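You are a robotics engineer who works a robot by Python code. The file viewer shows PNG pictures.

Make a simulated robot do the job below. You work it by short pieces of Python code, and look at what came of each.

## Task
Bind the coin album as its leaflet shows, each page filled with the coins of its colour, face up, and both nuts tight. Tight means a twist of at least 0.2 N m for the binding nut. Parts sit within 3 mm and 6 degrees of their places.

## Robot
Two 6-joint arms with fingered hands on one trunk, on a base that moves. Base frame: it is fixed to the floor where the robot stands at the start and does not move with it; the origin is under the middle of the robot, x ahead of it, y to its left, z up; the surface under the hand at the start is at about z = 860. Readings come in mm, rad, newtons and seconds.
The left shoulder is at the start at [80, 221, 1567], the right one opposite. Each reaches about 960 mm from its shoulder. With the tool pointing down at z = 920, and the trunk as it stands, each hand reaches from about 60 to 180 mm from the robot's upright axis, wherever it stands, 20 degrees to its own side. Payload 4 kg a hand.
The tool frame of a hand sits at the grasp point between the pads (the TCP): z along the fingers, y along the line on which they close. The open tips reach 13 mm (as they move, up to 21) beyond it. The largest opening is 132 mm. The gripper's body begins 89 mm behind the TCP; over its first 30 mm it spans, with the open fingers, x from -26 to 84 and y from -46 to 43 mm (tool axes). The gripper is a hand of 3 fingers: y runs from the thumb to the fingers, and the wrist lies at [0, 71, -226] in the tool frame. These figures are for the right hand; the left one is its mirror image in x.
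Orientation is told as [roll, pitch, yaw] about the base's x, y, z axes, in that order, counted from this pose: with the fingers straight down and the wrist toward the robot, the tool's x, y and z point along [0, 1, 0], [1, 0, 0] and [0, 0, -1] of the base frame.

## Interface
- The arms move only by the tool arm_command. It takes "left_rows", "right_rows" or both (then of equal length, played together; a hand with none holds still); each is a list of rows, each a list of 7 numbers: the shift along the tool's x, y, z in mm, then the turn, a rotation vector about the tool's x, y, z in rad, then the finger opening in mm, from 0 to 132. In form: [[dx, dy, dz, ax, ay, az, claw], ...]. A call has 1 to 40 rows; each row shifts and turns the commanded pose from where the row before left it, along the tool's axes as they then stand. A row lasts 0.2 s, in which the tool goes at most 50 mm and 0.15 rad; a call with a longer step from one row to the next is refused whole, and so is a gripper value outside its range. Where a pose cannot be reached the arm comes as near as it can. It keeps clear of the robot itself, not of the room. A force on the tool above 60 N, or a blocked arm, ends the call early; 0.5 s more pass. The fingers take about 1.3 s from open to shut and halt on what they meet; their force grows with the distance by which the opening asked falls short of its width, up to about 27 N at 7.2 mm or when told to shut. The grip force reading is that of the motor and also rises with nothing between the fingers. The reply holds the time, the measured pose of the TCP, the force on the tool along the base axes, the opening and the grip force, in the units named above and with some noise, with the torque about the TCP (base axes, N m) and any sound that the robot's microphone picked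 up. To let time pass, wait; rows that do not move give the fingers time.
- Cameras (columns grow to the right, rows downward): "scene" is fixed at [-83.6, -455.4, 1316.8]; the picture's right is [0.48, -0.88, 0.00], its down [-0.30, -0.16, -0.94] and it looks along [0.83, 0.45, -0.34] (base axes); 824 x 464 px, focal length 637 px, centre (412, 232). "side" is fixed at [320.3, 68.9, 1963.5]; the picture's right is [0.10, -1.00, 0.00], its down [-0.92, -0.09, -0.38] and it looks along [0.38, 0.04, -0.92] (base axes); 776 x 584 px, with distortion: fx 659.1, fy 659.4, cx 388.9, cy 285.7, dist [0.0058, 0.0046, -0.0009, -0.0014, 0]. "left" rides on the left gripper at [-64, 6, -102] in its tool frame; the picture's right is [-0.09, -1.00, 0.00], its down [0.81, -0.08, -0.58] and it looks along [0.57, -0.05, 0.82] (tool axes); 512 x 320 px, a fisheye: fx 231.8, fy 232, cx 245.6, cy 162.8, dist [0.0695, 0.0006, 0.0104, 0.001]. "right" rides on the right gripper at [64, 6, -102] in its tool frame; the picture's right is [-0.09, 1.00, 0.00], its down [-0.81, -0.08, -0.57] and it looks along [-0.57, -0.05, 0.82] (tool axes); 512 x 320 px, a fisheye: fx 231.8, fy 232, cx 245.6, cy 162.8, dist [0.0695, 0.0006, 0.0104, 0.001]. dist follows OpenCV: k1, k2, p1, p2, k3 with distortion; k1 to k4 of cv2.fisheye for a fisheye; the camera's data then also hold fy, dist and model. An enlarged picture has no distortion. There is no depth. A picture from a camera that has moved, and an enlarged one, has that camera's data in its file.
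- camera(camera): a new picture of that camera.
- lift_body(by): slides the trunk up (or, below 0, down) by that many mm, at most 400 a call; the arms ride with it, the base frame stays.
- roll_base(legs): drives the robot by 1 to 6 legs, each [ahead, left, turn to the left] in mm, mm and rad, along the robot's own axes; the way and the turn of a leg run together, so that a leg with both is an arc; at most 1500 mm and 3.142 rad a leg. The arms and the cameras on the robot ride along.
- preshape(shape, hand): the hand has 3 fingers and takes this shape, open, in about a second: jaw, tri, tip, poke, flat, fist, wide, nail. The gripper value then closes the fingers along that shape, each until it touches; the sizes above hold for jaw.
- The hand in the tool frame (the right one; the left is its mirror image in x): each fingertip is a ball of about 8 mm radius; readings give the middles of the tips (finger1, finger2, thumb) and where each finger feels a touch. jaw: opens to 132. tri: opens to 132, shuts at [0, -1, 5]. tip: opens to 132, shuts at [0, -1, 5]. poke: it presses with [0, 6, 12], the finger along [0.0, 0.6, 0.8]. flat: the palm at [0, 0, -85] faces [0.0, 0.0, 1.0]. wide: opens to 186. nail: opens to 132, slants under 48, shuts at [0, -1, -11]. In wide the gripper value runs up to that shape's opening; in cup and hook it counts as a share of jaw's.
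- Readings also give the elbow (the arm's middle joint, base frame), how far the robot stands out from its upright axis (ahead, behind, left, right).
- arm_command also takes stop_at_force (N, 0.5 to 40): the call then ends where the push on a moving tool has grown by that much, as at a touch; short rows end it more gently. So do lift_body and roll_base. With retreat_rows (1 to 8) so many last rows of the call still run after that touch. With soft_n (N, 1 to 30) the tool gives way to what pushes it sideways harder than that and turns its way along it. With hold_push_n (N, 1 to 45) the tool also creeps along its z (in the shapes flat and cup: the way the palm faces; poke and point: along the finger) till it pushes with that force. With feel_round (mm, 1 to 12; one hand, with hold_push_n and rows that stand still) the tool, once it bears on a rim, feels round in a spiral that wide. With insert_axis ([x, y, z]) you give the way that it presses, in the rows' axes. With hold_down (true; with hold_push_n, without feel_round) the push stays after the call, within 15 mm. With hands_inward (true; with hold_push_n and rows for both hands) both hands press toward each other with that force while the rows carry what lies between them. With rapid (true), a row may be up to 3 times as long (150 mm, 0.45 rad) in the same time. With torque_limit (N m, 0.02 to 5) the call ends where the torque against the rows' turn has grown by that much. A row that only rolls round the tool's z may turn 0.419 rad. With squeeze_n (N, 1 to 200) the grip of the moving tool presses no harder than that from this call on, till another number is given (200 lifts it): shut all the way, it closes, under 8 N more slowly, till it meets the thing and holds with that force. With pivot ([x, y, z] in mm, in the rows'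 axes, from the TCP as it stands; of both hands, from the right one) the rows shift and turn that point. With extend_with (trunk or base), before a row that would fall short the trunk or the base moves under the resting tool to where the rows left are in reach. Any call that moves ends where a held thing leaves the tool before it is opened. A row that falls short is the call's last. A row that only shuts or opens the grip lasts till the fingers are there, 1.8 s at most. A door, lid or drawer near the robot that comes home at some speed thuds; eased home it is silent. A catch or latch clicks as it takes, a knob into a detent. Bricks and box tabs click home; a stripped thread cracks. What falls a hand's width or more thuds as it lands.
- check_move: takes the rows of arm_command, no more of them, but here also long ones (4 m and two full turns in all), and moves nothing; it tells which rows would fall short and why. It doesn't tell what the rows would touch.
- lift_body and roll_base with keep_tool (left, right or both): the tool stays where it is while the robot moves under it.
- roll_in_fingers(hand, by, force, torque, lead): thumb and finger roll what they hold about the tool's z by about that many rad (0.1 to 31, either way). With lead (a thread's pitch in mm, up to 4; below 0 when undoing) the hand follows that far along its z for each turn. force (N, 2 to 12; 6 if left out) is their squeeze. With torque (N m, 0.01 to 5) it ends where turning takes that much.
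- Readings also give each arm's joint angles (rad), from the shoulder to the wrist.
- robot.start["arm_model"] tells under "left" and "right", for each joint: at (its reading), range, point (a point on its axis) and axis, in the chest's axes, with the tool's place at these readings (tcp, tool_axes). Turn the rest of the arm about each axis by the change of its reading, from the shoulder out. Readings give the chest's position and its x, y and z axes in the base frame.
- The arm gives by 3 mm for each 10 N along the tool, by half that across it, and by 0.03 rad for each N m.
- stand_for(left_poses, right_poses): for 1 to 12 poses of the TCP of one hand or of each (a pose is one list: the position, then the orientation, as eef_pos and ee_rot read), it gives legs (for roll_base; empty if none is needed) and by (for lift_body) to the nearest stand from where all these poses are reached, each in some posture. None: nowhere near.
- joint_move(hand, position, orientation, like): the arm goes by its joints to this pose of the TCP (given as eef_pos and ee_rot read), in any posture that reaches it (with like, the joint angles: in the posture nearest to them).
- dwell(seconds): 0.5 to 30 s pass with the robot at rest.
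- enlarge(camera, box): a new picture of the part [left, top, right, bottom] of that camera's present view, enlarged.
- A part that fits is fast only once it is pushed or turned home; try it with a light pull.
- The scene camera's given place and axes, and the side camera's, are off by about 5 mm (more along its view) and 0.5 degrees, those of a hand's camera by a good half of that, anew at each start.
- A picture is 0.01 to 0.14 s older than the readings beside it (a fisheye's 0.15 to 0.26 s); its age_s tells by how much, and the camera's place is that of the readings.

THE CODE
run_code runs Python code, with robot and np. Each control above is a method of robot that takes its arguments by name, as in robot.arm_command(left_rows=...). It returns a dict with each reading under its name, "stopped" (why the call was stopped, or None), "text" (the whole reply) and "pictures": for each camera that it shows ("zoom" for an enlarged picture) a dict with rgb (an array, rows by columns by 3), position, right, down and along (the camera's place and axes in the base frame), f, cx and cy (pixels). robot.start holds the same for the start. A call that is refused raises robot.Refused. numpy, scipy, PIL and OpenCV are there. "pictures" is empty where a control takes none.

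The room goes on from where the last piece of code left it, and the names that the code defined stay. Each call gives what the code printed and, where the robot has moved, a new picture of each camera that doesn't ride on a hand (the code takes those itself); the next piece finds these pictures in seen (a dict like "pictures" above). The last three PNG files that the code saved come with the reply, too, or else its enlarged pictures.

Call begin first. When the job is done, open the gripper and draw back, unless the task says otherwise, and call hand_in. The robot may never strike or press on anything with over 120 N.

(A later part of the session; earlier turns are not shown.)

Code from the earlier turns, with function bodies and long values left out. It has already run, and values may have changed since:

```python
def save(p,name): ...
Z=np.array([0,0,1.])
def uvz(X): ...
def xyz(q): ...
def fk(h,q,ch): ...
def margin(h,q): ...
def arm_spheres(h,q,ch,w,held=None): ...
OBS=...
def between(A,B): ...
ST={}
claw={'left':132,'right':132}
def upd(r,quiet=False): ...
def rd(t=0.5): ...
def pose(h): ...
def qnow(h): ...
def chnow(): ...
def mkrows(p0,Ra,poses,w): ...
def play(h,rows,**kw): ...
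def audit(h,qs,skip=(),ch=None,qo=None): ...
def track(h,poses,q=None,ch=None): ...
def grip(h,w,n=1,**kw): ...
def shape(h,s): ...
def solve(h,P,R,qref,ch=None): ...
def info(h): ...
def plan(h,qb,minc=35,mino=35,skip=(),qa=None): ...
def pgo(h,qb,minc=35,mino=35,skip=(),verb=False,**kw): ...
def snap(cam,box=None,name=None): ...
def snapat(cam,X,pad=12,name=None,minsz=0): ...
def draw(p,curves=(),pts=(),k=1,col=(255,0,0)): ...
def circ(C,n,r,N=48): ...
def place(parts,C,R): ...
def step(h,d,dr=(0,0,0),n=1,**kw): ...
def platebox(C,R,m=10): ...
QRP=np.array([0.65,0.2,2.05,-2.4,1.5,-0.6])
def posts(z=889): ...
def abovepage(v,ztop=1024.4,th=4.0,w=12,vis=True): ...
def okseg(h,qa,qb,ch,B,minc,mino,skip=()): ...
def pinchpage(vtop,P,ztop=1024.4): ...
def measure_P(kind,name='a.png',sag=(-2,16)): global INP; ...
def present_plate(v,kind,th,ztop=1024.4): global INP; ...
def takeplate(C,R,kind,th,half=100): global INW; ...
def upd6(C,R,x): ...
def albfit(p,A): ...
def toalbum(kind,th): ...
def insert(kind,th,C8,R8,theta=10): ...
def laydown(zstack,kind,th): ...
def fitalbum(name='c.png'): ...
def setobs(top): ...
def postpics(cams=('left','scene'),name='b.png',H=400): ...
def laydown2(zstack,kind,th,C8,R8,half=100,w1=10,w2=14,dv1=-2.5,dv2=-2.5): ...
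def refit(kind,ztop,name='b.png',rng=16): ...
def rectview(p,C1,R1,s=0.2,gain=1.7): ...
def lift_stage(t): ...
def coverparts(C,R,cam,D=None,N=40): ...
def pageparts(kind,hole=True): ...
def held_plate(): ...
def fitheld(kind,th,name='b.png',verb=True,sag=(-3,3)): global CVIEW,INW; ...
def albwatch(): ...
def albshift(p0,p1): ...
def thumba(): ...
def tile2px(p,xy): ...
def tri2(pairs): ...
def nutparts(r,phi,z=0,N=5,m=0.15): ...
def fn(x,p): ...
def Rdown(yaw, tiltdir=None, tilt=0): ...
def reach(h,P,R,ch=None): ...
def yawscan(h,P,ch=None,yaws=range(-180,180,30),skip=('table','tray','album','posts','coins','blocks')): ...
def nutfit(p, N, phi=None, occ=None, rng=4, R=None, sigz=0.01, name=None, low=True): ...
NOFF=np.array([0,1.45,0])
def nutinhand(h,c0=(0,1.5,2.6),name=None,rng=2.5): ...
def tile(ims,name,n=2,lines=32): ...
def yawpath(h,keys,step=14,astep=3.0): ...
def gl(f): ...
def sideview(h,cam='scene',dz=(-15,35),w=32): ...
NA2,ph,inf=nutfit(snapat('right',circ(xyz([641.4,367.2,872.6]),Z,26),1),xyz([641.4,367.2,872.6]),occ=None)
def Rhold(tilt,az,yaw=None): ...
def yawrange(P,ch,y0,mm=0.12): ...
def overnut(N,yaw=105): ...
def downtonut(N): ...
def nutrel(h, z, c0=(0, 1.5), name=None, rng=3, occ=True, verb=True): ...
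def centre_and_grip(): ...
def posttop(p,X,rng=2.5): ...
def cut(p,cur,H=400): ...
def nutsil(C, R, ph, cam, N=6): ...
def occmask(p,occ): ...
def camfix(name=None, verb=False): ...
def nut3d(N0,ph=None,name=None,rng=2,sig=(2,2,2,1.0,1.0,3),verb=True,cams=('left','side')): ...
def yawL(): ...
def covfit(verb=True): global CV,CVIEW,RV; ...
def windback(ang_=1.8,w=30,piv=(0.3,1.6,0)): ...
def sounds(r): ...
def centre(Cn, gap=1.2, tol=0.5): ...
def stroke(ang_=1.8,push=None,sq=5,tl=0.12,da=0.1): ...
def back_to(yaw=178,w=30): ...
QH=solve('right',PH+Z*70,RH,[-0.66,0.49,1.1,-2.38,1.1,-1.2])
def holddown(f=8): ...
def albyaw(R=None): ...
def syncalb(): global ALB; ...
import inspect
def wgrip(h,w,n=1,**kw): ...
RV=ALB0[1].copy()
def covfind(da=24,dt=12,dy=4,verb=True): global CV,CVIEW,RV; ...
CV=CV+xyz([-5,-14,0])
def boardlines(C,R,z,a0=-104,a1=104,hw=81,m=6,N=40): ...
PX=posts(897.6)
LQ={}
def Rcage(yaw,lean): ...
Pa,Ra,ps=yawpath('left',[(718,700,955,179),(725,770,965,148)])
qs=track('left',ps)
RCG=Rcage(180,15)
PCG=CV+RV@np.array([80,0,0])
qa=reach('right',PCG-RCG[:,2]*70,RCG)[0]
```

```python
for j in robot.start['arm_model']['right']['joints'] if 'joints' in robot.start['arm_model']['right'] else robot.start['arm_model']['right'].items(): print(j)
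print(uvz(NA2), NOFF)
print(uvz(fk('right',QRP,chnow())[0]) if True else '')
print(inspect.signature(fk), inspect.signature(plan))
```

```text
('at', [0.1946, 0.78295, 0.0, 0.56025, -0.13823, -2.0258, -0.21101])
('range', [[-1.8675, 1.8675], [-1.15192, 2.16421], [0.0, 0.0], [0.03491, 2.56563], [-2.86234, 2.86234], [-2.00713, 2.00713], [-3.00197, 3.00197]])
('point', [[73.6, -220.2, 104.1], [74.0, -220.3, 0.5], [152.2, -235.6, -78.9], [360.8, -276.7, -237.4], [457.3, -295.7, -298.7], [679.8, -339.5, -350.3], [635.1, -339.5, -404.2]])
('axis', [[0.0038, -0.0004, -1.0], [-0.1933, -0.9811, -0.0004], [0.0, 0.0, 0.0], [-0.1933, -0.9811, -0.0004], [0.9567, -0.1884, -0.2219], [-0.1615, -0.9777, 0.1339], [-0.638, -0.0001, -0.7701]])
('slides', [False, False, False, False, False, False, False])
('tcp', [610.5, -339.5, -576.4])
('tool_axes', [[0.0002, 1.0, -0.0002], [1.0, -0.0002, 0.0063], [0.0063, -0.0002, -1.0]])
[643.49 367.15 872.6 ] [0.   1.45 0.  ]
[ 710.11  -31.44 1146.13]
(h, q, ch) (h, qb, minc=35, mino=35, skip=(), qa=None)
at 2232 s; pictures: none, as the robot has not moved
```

```python
qN=solve('left',NA2+Z*3,Rdown(105),[-0.41,0.25,1.4,0.57,-1.2,2.1]); qN2=solve('left',NA2+Z*70,Rdown(105),qN)
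SL=np.vstack([arm_spheres('left',q,chnow(),34,None) for q in (qN,qN2)])
c=[]
for u in (560,620,680):
  for v in (60,120,180):
    for z in (1000,1060):
      for yaw in (180,150,120):
        for q in reach('right',xyz([u,v,z]),Rdown(yaw)):
            if q[3]>0:
                a=audit('right',[q]); c.append((int(between(arm_spheres('right',q,chnow(),132,None),SL)[0]),u,v,z,yaw,q,round(margin('right',q).min(),2),a['room'][0],a['body']))
for x in sorted(c,key=lambda x:-x[0])[:25]: print(x)
for lean in (10,12,15):
    R=Rcage(180,lean)
    print(lean,[reach('right',PCG+Z*dz,R) for dz in (0,30,60,90)])
```

```text
(204, 560, 60, 1000, 120, array([ 0.18, -0.27,  2.2 ,  2.63,  1.45,  0.8 ]), np.float64(0.23), 110.3, 48.7)
(204, 560, 60, 1060, 120, array([ 0.18, -0.21,  2.34,  2.63,  1.62,  0.7 ]), np.float64(0.23), 159.1, 52.9)
(186, 620, 60, 1060, 120, array([ 0.15, -0.05,  2.18,  2.62,  1.64,  0.72]), np.float64(0.25), 139.8, 70.5)
(181, 620, 60, 1000, 120, array([ 0.15, -0.11,  2.06,  2.62,  1.48,  0.82]), np.float64(0.25), 81.0, 61.8)
(181, 680, 60, 1060, 120, array([0.13, 0.1 , 2.01, 2.61, 1.63, 0.75]), np.float64(0.26), 134.7, 102.6)
(178, 560, 120, 1060, 150, array([ 0.06, -0.3 ,  2.41,  2.85,  1.47,  0.39]), np.float64(0.01), 155.8, 55.7)
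(172, 680, 60, 1000, 120, array([0.13, 0.04, 1.89, 2.6 , 1.48, 0.84]), np.float64(0.26), 78.0, 89.5)
(160, 620, 120, 1060, 150, array([ 0.05, -0.13,  2.26,  2.85,  1.49,  0.39]), np.float64(0.02), 138.7, 60.8)
(159, 560, 120, 1000, 150, array([ 0.06, -0.36,  2.27,  2.84,  1.28,  0.45]), np.float64(0.02), 105.5, 54.4)
(151, 620, 120, 1000, 150, array([ 0.05, -0.19,  2.13,  2.84,  1.31,  0.45]), np.float64(0.03), 79.2, 58.8)
(148, 560, 120, 1060, 120, array([-0.04, -0.22,  2.35,  2.53,  1.72,  0.86]), np.float64(0.22), 158.9, 62.3)
(147, 560, 120, 1000, 120, array([-0.04, -0.28,  2.21,  2.54,  1.56,  0.98]), np.float64(0.32), 109.9, 63.2)
(145, 680, 120, 1060, 150, array([0.04, 0.03, 2.1 , 2.84, 1.49, 0.41]), np.float64(0.02), 138.0, 82.1)
(138, 680, 120, 1000, 150, array([ 0.04, -0.03,  1.97,  2.83,  1.32,  0.46]), np.float64(0.03), 78.0, 71.9)
(128, 620, 120, 1060, 120, array([-0.03, -0.06,  2.19,  2.53,  1.72,  0.85]), np.float64(0.28), 139.5, 66.3)
(125, 560, 180, 1060, 150, array([-0.19, -0.29,  2.4 ,  2.71,  1.55,  0.59]), np.float64(0.15), 155.8, 73.3)
(125, 620, 120, 1000, 120, array([-0.03, -0.12,  2.07,  2.54,  1.57,  0.96]), np.float64(0.32), 80.5, 62.0)
(121, 680, 120, 1060, 120, array([-0.03,  0.09,  2.02,  2.54,  1.7 ,  0.86]), np.float64(0.3), 134.7, 92.1)
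(112, 680, 120, 1000, 120, array([-0.03,  0.04,  1.9 ,  2.54,  1.56,  0.96]), np.float64(0.32), 78.0, 81.0)
(105, 560, 180, 1000, 150, array([-0.19, -0.35,  2.26,  2.7 ,  1.37,  0.67]), np.float64(0.16), 105.5, 77.4)
(102, 620, 180, 1060, 150, array([-0.15, -0.12,  2.25,  2.73,  1.55,  0.55]), np.float64(0.13), 138.7, 62.8)
(95, 620, 180, 1000, 150, array([-0.15, -0.18,  2.12,  2.72,  1.38,  0.63]), np.float64(0.14), 79.2, 65.0)
(94, 560, 180, 1000, 120, array([-0.26, -0.26,  2.19,  2.47,  1.69,  1.14]), np.float64(0.32), 109.9, 75.8)
(94, 560, 180, 1060, 120, array([-0.26, -0.2 ,  2.33,  2.45,  1.84,  1.01]), np.float64(0.17), 158.9, 69.9)
(86, 680, 180, 1060, 150, array([-0.13,  0.03,  2.09,  2.75,  1.54,  0.54]), np.float64(0.12), 138.0, 75.9)
10 [[array([-0.77,  0.49,  0.89,  2.63,  0.82,  1.09])], [array([-0.77,  0.46,  1.03,  2.67,  0.91,  1.02])], [array([-0.77,  0.44,  1.14,  2.7 ,  1.  ,  0.97])], [array([-0.77,  0.44,  1.23,  2.73,  1.08,  0.93])]]
12 [[array([-0.76,  0.47,  0.92,  2.66,  0.79,  1.08])], [array([-0.76,  0.44,  1.05,  2.7 ,  0.89,  1.02])], [array([-0.76,  0.43,  1.16,  2.73,  0.98,  0.97])], [array([-0.76,  0.42,  1.26,  2.75,  1.06,  0.93])]]
15 [[array([-0.74,  0.44,  0.95,  2.7 ,  0.76,  1.07])], [array([-0.74,  0.42,  1.08,  2.74,  0.85,  1.01])], [array([-0.74,  0.4 ,  1.19,  2.77,  0.94,  0.97])], [array([-0.74,  0.4 ,  1.28,  2.79,  1.03,  0.93])]]
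at 2232 s; pictures: none, as the robot has not moved
```

```python
QRW=[q for q in reach('right',xyz([680,60,1060]),Rdown(120)) if q[3]>0][0]
pgo('right',QRW,minc=45,verb=True); rd(); info('right')
ims=[]
for s in ('tip','jaw','tri'):
    shape('left',s); grip('left',26); rd(); print(s,ST['left_fingertips'],ST['left_width'])
    ims.append(sideview('left','scene',dz=(-18,40),w=30))
shape('left','tip'); grip('left',34); rd()
tile(ims,'a.png',lines=0)
```

```text
jgo right 63 {'room': (104.4, 'nutA', 10), 'other': (166.7, (14, 23)), 'body': 85.4, 'margin': 0.26, 'minJ6': 1.46}
right uvz [ 684.48   59.61 1059.4 ] z [-0.01  0.   -1.  ] y [-0.5   0.87  0.01] q [0.13 0.1  2.   2.61 1.63 0.75] w 17.9 gf 0.1 F [-0.15, 0.38, 0.23] []
tip [[-11.5, 20.0, 5.2], [11.7, 20.3, 6.3], [-0.5, -22.0, 4.5]] 24.1
jaw [[-12.4, 21.3, 4.8], [11.7, 21.2, 4.7], [0.2, -21.4, 4.0]] 26.3
tri [[-11.8, 21.9, 5.0], [12.2, 21.7, 5.1], [-0.5, -21.7, 3.8]] 26.2
at 2262 s; pictures: scene, side, a.png
```

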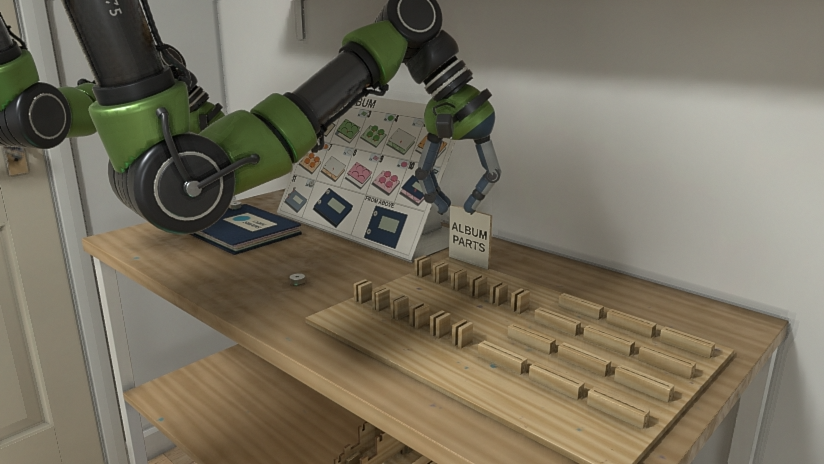

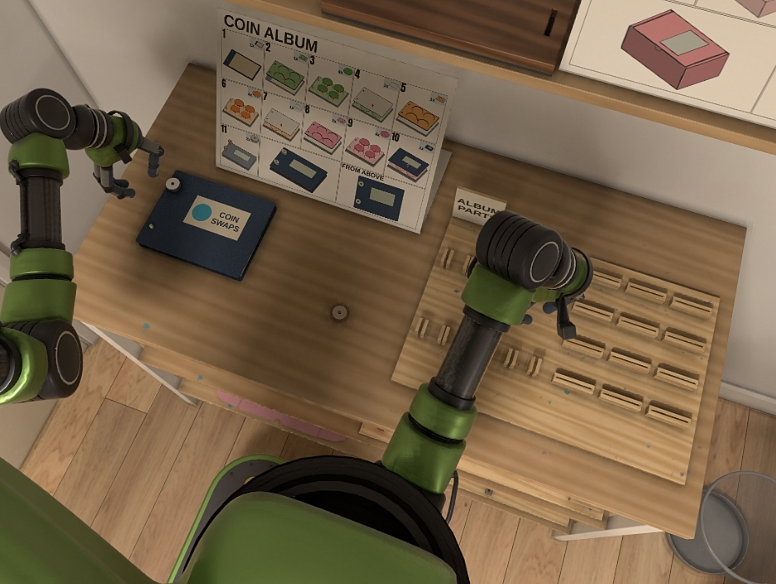

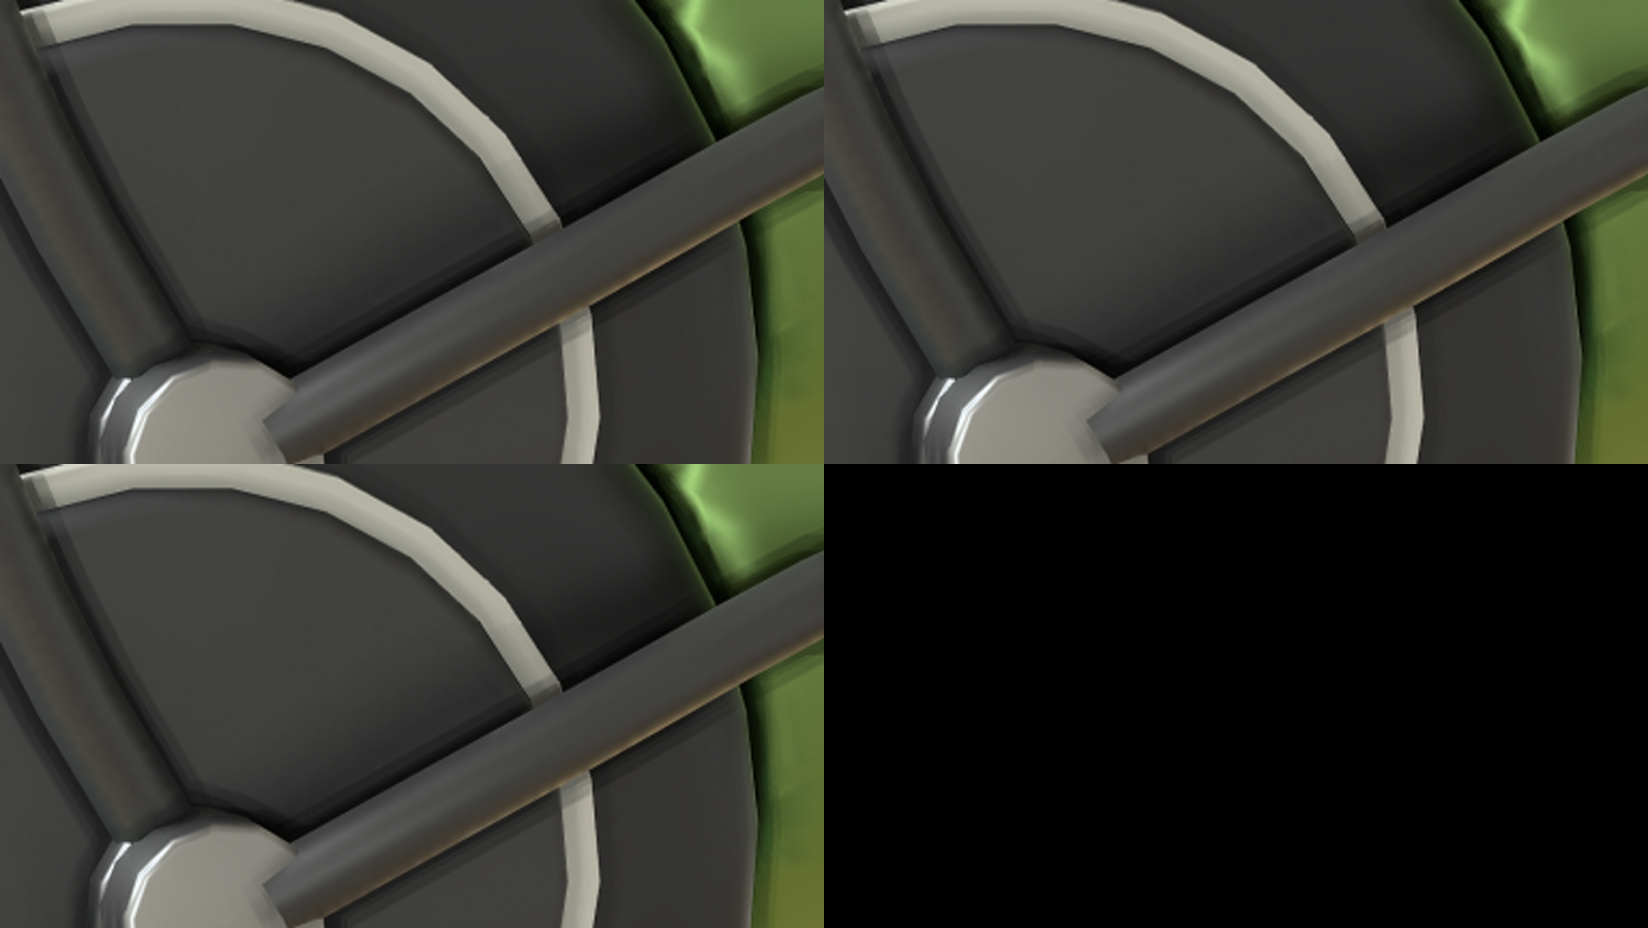

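```python
ims=[]
for s in ('tip','jaw','tri'):
    shape('right',s); grip('right',23); rd(); print(s,ST['right_fingertips'],ST['right_width'])
    P,R=pose('right'); p=snapat('scene',np.array([P+xyz([s1*30,s2*30,z_]) for s1 in (-1,1) for s2 in (-1,1) for z_ in (-18,40)]),0)
    ims.append(draw(p,[],[P+R@np.array(t) for t in ST['right_fingertips']]))
tile(ims,'a.png',lines=0)
```

```text
tip [[12.4, 18.8, 4.3], [-12.4, 18.7, 5.6], [-0.3, -20.3, 5.7]] 21.0
jaw [[12.3, 19.5, 4.6], [-12.5, 19.2, 4.8], [-0.3, -20.0, 3.5]] 23.2
tri [[11.5, 18.3, 4.7], [-12.5, 18.9, 5.8], [0.7, -21.0, 4.4]] 22.3
at 2273 s; pictures: scene, side, a.png
```

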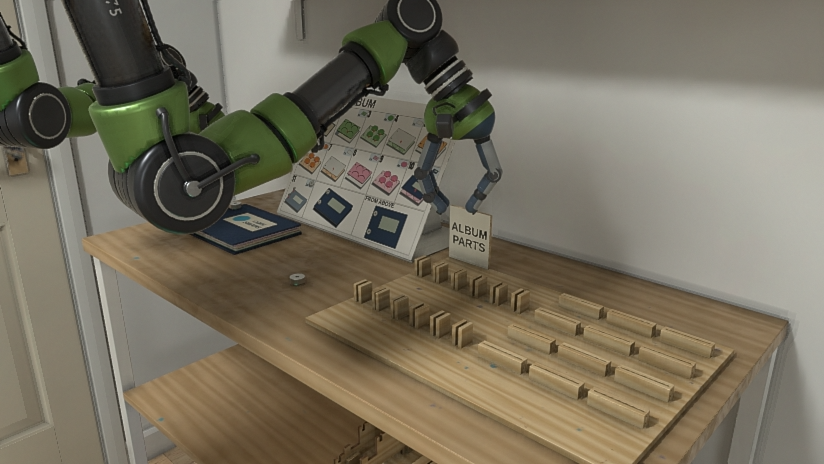

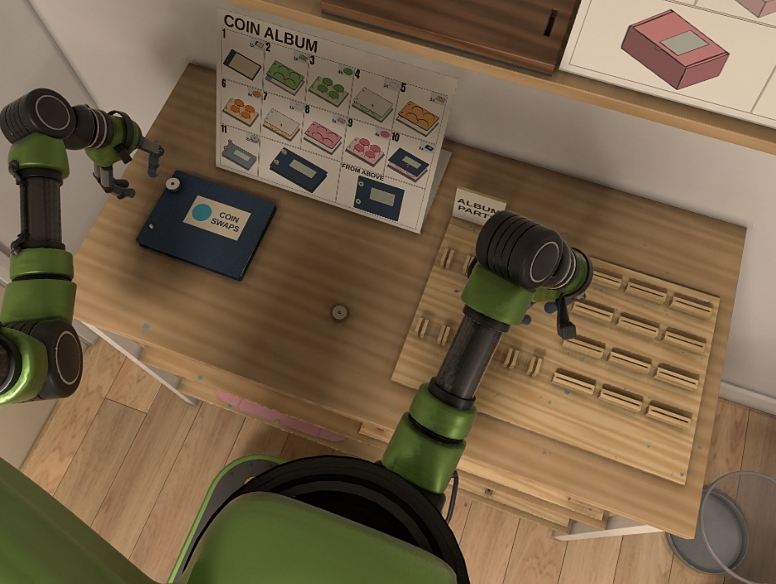

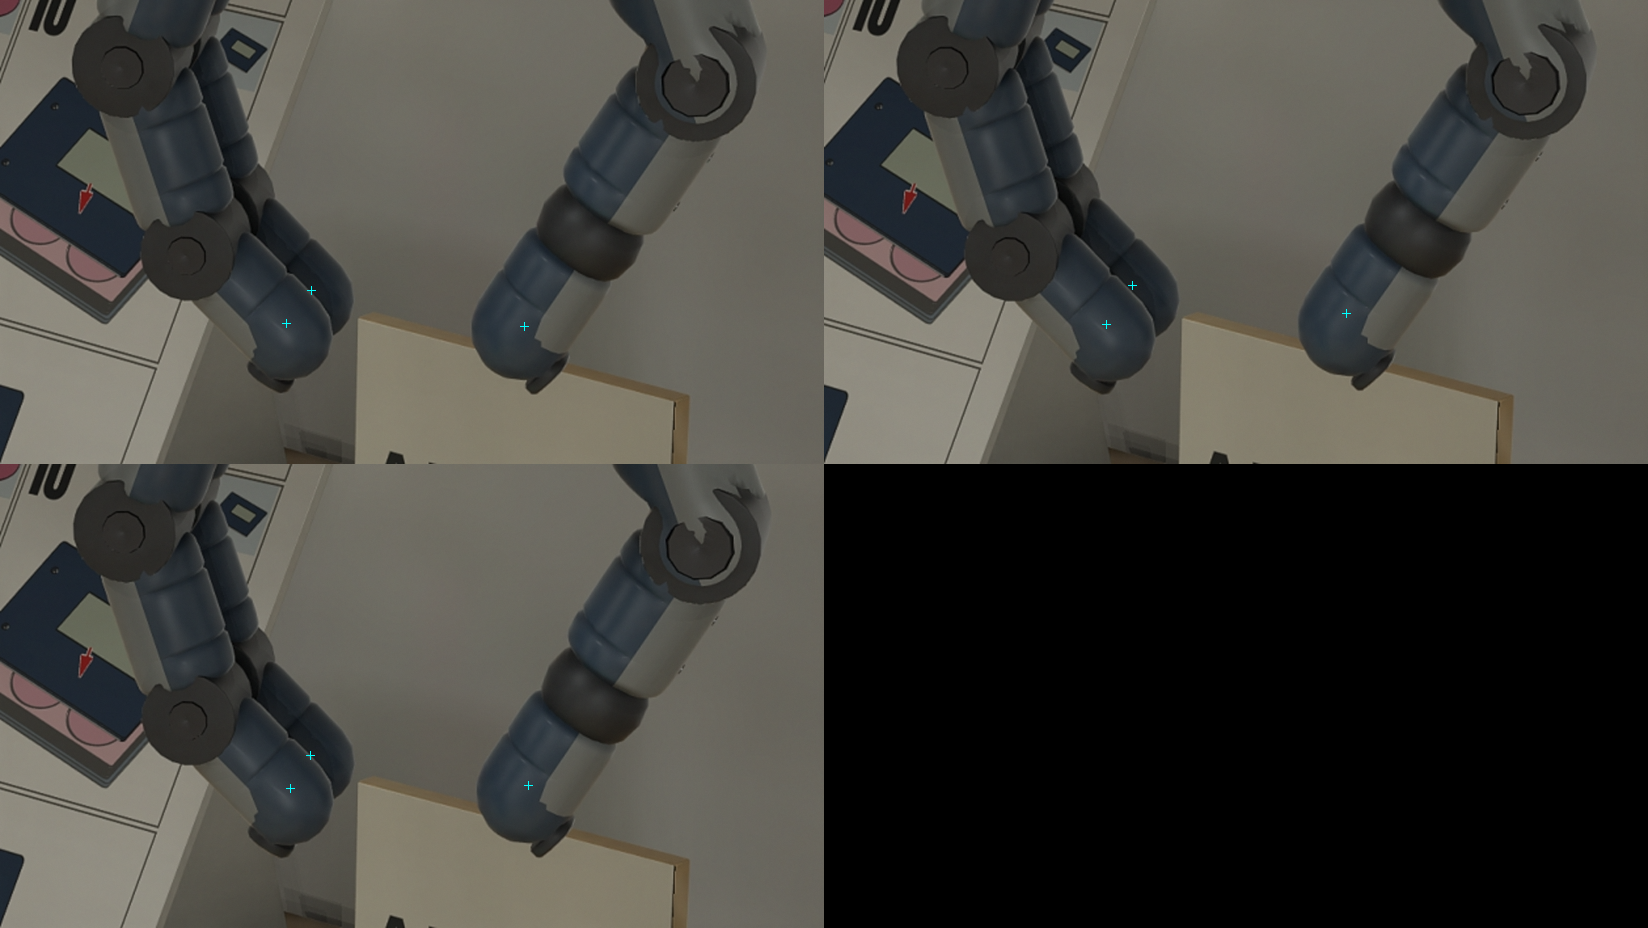

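```python
r=upd(robot.preshape(shape='wide',hand='right')); claw['right']=186; wgrip('right',130,1)
covfit(); syncalb()
print(ST['left_shape'],claw)
N=overnut(NA2)
```

```text
cover [721.67 660.67] yaw -0.98 274 0.26
tip {'left': 34, 'right': 130}
jgo left 16 {'room': (52.9, 'album', 10), 'other': (182.2, (0, 10)), 'body': 63.1, 'margin': 0.59, 'minJ6': 1.3}
[640.89 366.1  872.6 ] 19.423244689105182 103 108 0.49
left uvz [643.89 363.81 899.  ] z [-0.01  0.01 -1.  ] y [-0.26  0.97  0.01] q [-0.46  0.06  1.58  0.54 -1.2   2.21] w 33.4 gf 0.0 F [-0.23, 0.45, 0.15] []
at 2281 s; pictures: scene, side, b.png
```

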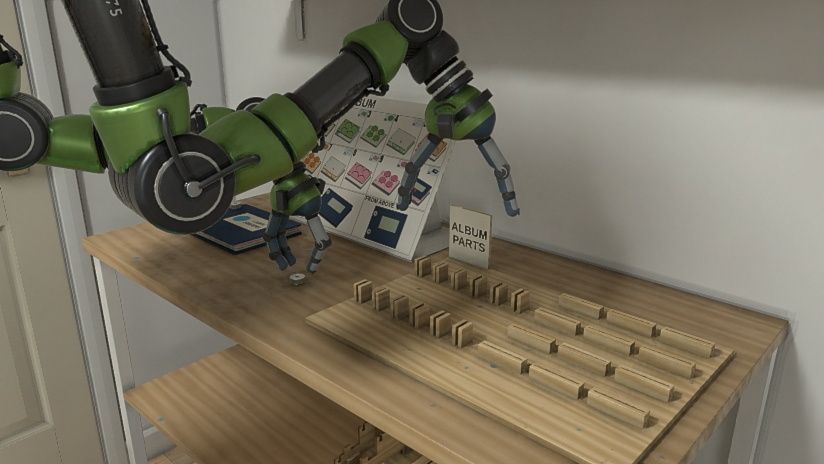

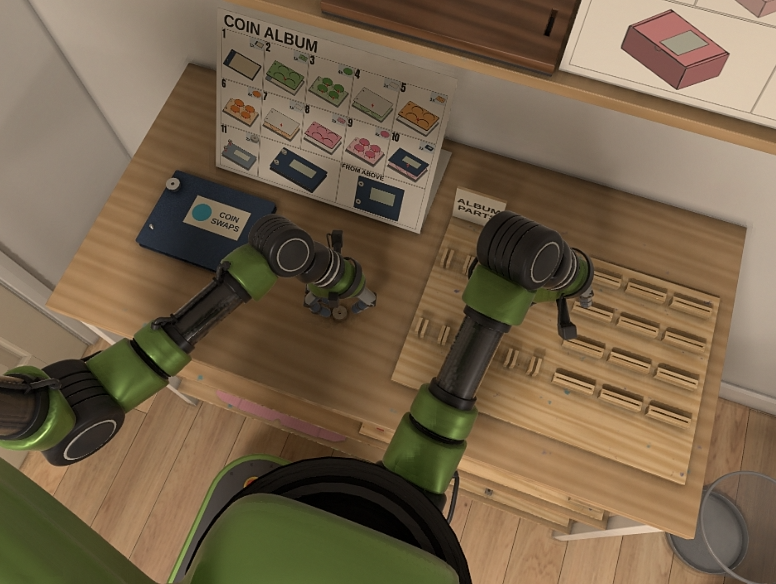

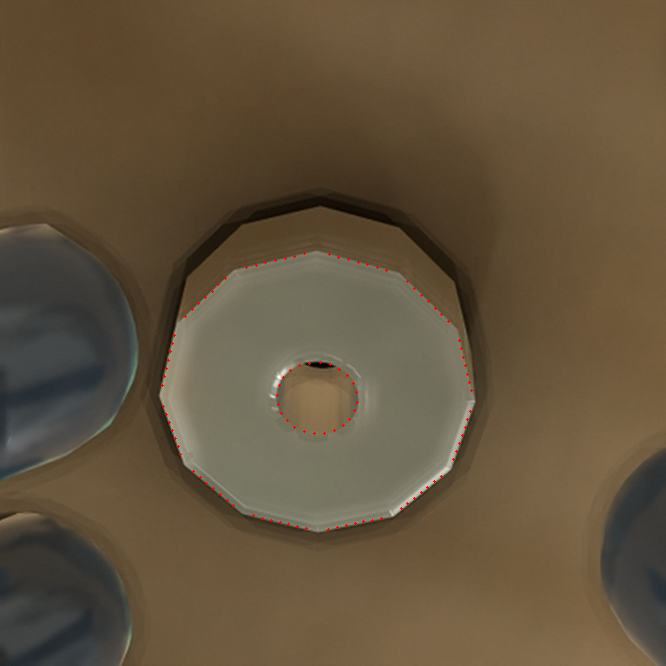

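```python
downtonut(N); cN=centre_and_grip(); print(cN)
save(sideview('left','scene',dz=(-30,30),w=30),'c.png')
```

```text
STOPPED: stopped in row 11 (left hand): the force on the tool changed by as much as was asked; the commanded pose now lies on the row's line, as far along as the tool got
left uvz [641.95 363.32 875.9 ] z [-0.01  0.01 -1.  ] y [-0.26  0.97  0.01] q [-0.46  0.06  1.51  0.56 -1.14  2.17] w 34.3 gf 0.1 F [0.21, 0.59, -0.05] []
nut top in tool [0.29 2.94 3.32] tcp over table 14.600000000000023
  nut top in tool [-0.13  2.44  3.6 ] phi 4.3 68 108 0.68
  nut top in tool [-0.67  0.48  3.7 ] phi 4.4 90 108 0.47
left uvz [641.31 366.25 875.8 ] z [-0.  0. -1.] y [-0.26  0.97  0.  ] q [-0.46  0.05  1.52  0.56 -1.14  2.17] w 33.0 gf 0.1 F [0.16, 0.42, 3.6] [('left_touch', [None, None, [-0.5, -27.8, 15.1]])]
left uvz [641.31 366.66 875.7 ] z [-0.01  0.   -1.  ] y [-0.26  0.97  0.01] q [-0.46  0.06  1.52  0.56 -1.14  2.17] w 17.0 gf 5.1 F [0.22, -0.82, 2.53] [('left_touch', [[-10.1, 13.5, 6.0], [9.3, 9.8, 4.8], [-2.3, -11.9, 5.5]])]
  nut top in tool [-0.44  2.14  3.4 ] phi 4.2 46 108 0.52
left uvz [641.04 366.08 882.3 ] z [-0.    0.01 -1.  ] y [-0.26  0.97  0.01] q [-0.46  0.05  1.55  0.55 -1.16  2.18] w 16.6 gf 3.4 F [0.19, -0.04, -0.12] [('left_touch', [[-10.4, 12.4, 5.2], [9.3, 10.5, 4.5], [-2.1, -11.2, 4.3]])]
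  nut top in tool [-0.48  1.84  3.4 ] phi 0.8 33 108 0.92
[-0.48  1.84  3.4 ]
at 2295 s; pictures: scene, side, b.png, a.png, c.png
```

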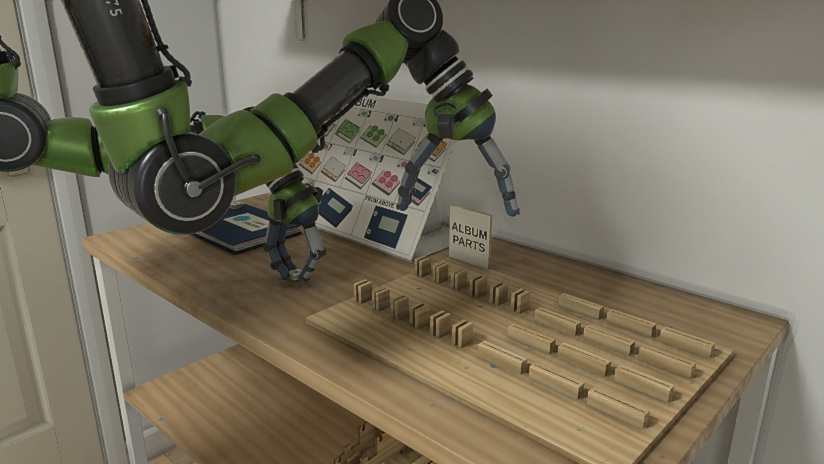

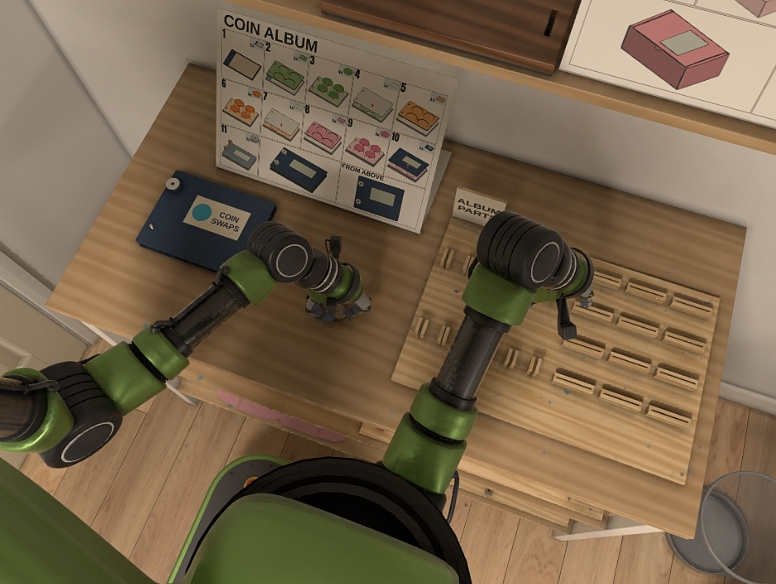

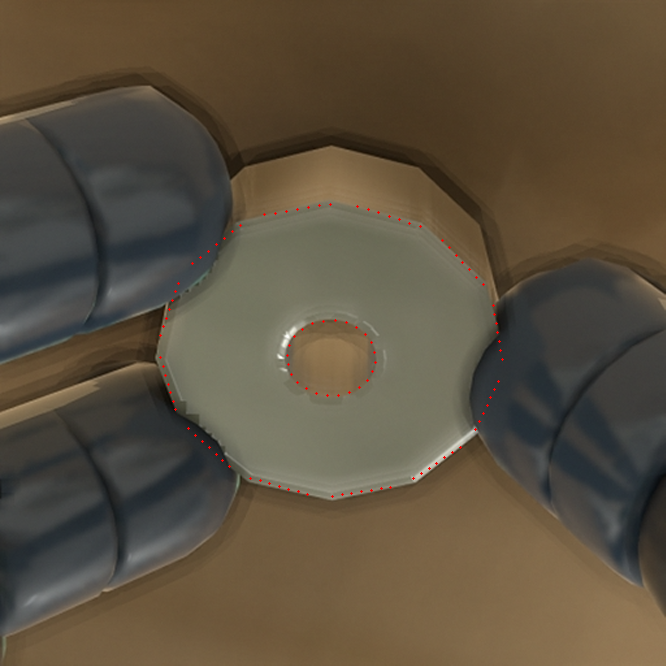

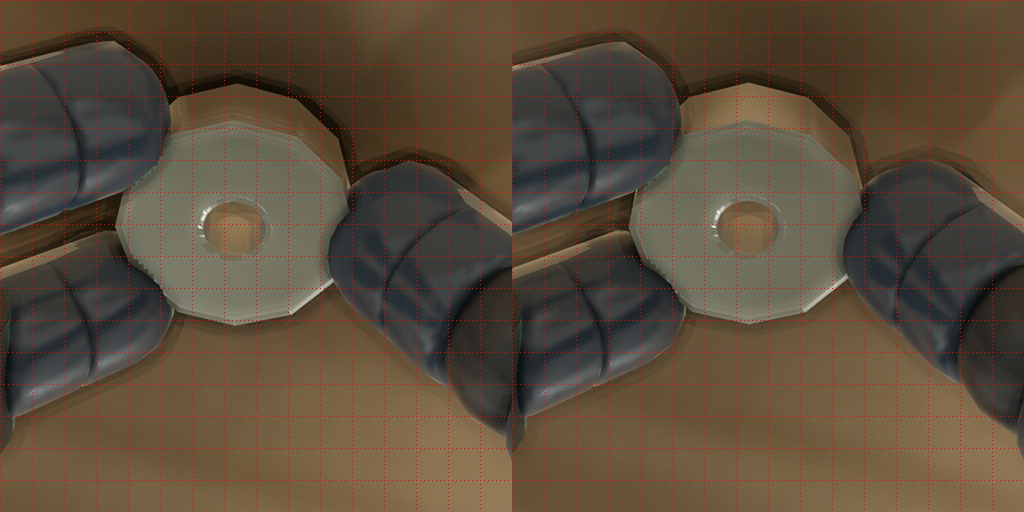

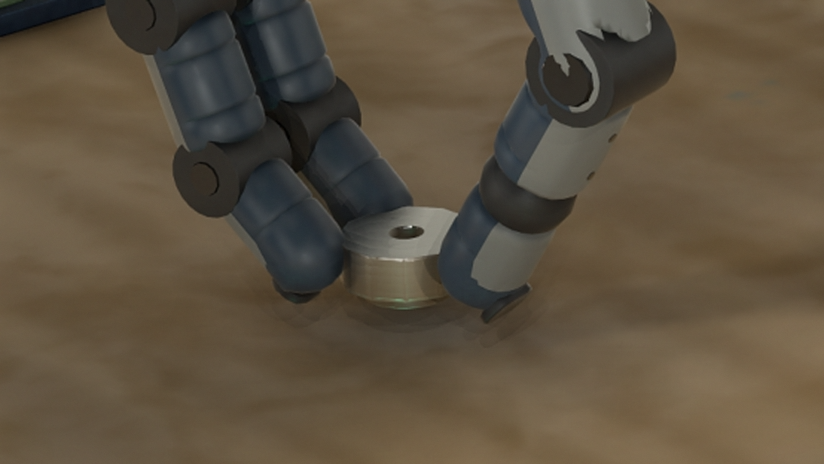

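```python
X0=posts(890.3)[0]; g=uvz(X0); print(g)
pp=snapat('side',circ(X0,Z,9),1); XP,cur,inf=posttop(pp,X0,rng=2); print('post',uvz(XP),inf['inl'],inf['n']); 
ims=[draw(pp,[cur])]
Pa,Ra,ps=yawpath('left',[(643,372,918,105),(662,600,922,140),(g[0]+1.6,g[1],925,178)],step=12)
qs=track('left',ps); a=audit('left',qs,skip=('nutA',)); print(a,len(ps))
rows=mkrows(Pa,Ra,ps,0); print(len(rows))
if a['room'][0]>10 and a['body']>20:
    r=play('left',rows); rd(); info('left'); OBS.pop('nutA',None)
    c,ph=nutrel('left',3.4,name='b.png')
save(ims[0],'a.png')
```

```text
[678.16 748.72 890.3 ]
post [678.76 749.65 890.3 ] 22 24
{'room': (14.2, 'table', 6), 'other': (187.2, (0, 10)), 'body': 62.7, 'margin': 0.33, 'minJ6': 1.09} 37
37
left uvz [680.97 748.28 924.1 ] z [-0. -0. -1.] y [-1.    0.04  0.  ] q [ 0.39 -0.03  1.75  0.31 -1.09  2.67] w 16.6 gf 4.1 F [0.05, 0.19, 0.3] [('left_touch', [[-10.2, 12.2, 5.6], [9.1, 9.9, 4.9], [-2.0, -11.3, 4.6]])]
  nut top in tool [-0.52  1.83  3.4 ] phi 1.2 42 108 0.84
at 2304 s; pictures: scene, side, b.png, a.png
```

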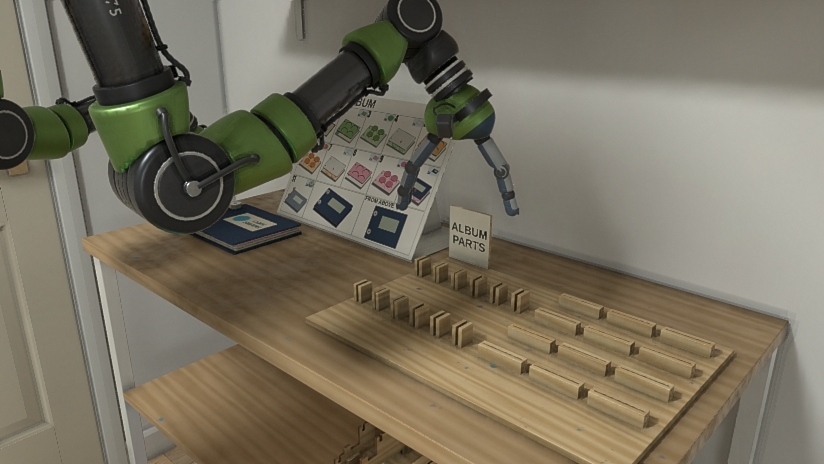

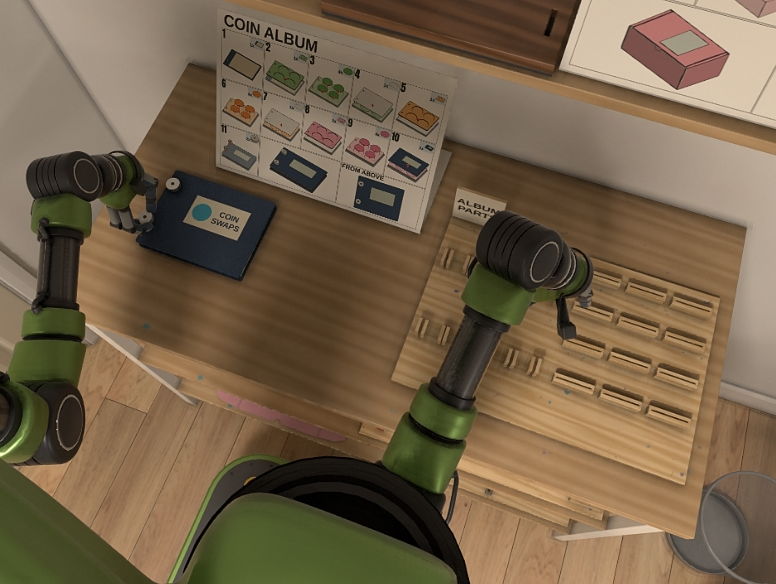

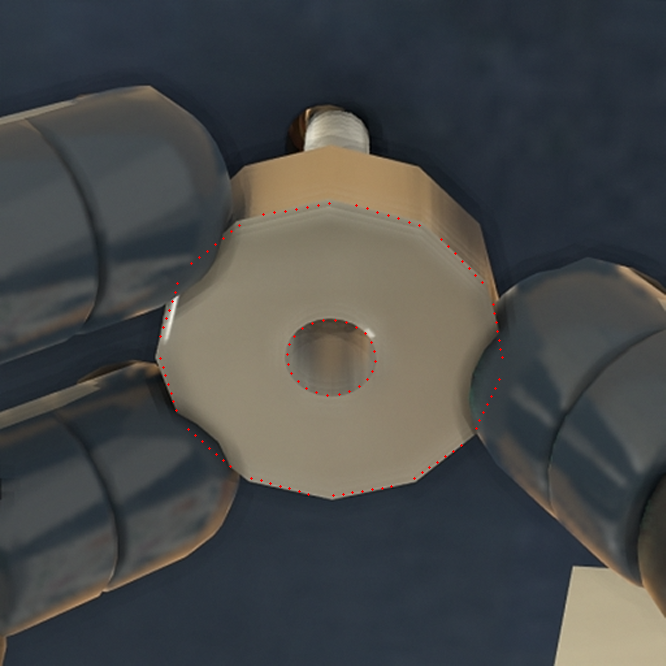

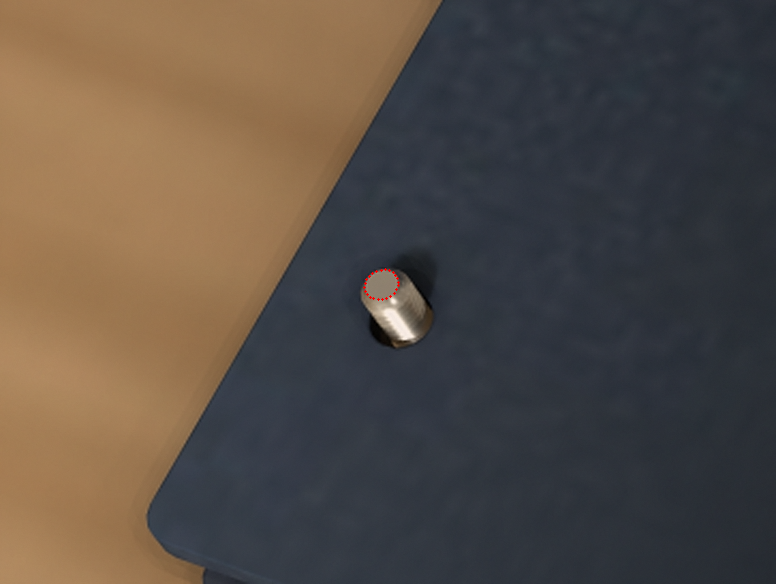

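```python
RCG=Rcage(180,13); PCG=CV+RV@np.array([78,0,0]); PCG[2]=873.5
qa=reach('right',PCG+Z*75,RCG)[0]; print(qa)
pgo('right',qa,minc=30,verb=True); rd(); info('right'); info('left')
wgrip('right',182,2); rd(); print(ST['right_fingertips'])
save(snap('right'),'a.png')
```

```text
[-0.75  0.42  1.21  2.75  1.01  0.95]
jgo right 22 {'room': (42.6, 'leaf1', 14), 'other': (77.6, (5, 5)), 'body': 75.6, 'margin': 0.11, 'minJ6': 1.01}
right uvz [725.36 584.68 948.6 ] z [ 0.    0.22 -0.97] y [-1.    0.02  0.  ] q [-0.75  0.42  1.22  2.75  1.01  0.95] w 130.7 gf 0.1 F [0.37, 0.21, -0.04] []
left uvz [680.56 748.7  923.7 ] z [-0. -0. -1.] y [-1.    0.04  0.  ] q [ 0.39 -0.03  1.76  0.3  -1.09  2.67] w 16.6 gf 3.5 F [0.27, -0.19, 0.11] [('left_touch', [[-9.5, 12.1, 4.6], [8.5, 10.2, 4.8], [-2.4, -11.0, 5.0]])]
[[11.4, 100.3, -10.5], [-12.0, 99.3, -9.6], [-0.6, -101.4, -12.6]]
at 2311 s; pictures: scene, side, a.png
```

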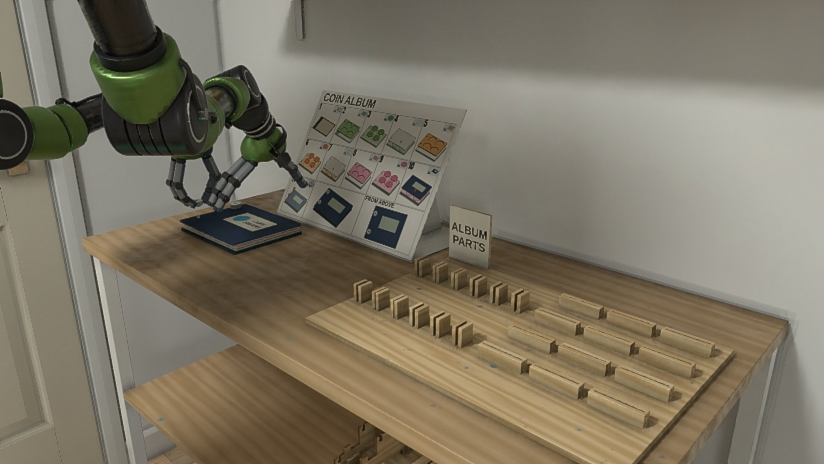

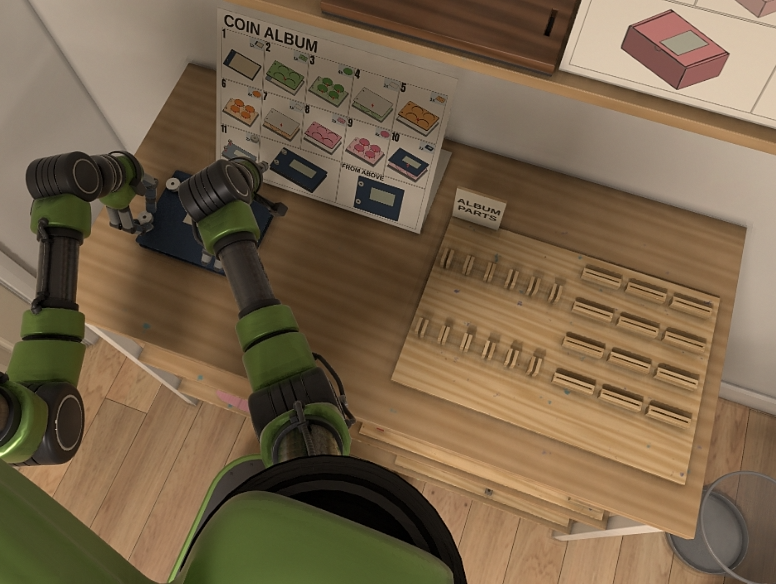

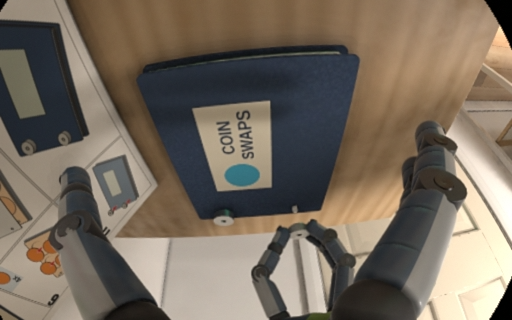

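```python
print(uvz(PCG))
P,R=pose('right'); r=step('right',PCG+Z*22-P,n=6,stop_at_force=4); rd(); info('right')
P,R=pose('right'); r=step('right',(PCG-P)*np.array([0.7,0.7,1]),n=5,stop_at_force=3); rd(); info('right')
p=snap('right'); 
X,Tn=place(coverparts(CV,RV,p['position']),CV,RV); save(draw(p,[X],k=2),'a.png')
save(snapat('scene',platebox(CV,RV,25),2),'b.png')
```

```text
[720.33 582.68 873.5 ]
right uvz [719.77 581.09 892.8 ] z [ 0.    0.22 -0.97] y [-1.    0.02  0.  ] q [-0.76  0.43  1.04  2.7   0.86  1.04] w 183.3 gf 0.0 F [0.52, -0.15, -0.04] []
right uvz [719.4  582.95 874.6 ] z [ 0.    0.22 -0.97] y [-1.    0.02  0.  ] q [-0.76  0.45  0.95  2.67  0.8   1.09] w 183.3 gf 0.0 F [0.02, 0.08, -0.12] []
at 2316 s; pictures: scene, side, a.png, b.png
```

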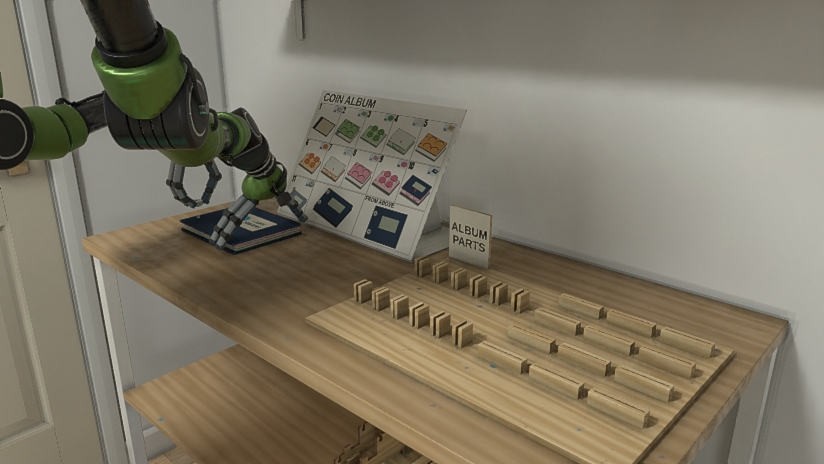

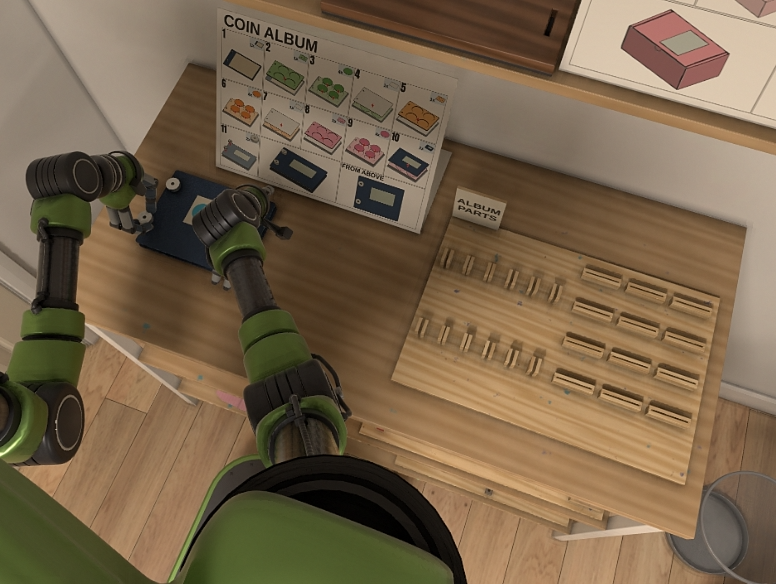

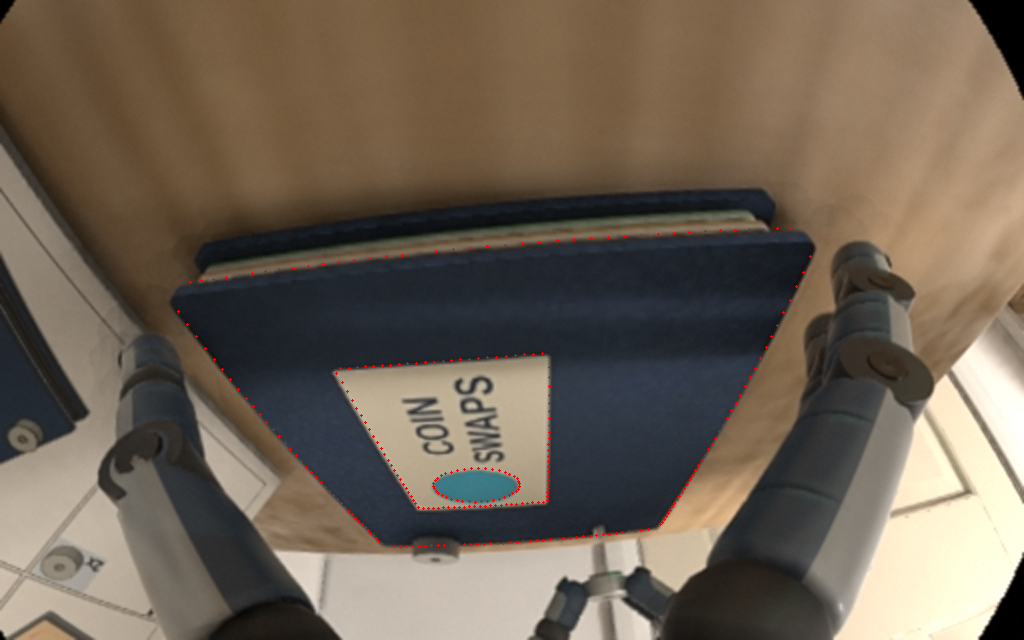

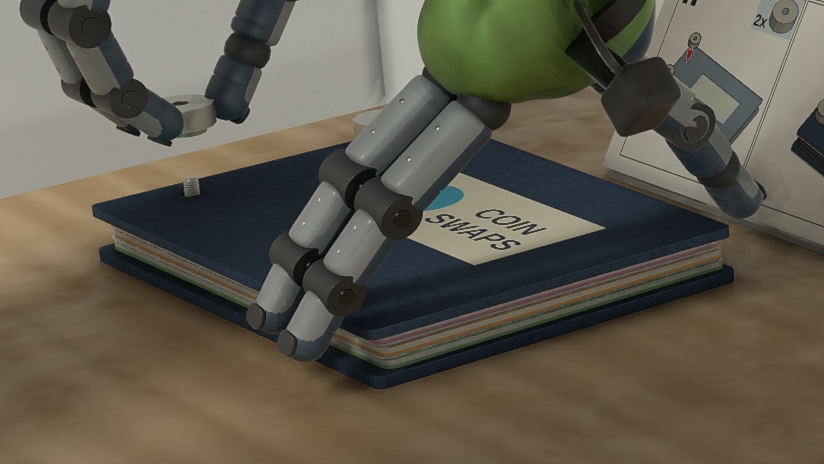

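```python
for w in (168,164,160.5):
    r=wgrip('right',w,2,squeeze_n=3); t=r.get('right_touch'); rd(); print(w,ST['right_width'],ST['right_gripper_force'],ST['right_mean force'],t,ST['right_fingertips'])
    if t: break
p=snap('right'); 
X,Tn=place(coverparts(CV,RV,p['position']),CV,RV); save(draw(p,[X],k=2),'a.png')
```

```text
STOPPED: stopped in row 2 (left hand): the held thing left the tool; the commanded pose is now the measured one
168 169.9 0.1 [0.2, 0.12, 0.1] None [[12.3, 92.2, -6.9], [-12.3, 91.9, -6.5], [-0.5, -93.0, -6.8]]
164 165.4 2.3 [0.31, 1.76, 0.36] None [[12.2, 90.6, -6.1], [-12.4, 89.6, -5.8], [0.2, -91.1, -6.3]]
160.5 162.2 2.5 [-0.14, 1.34, 1.29] None [[12.1, 88.7, -3.1], [-11.5, 90.0, -4.4], [-0.1, -89.8, -5.0]]
at 2321 s; pictures: scene, side, a.png
```

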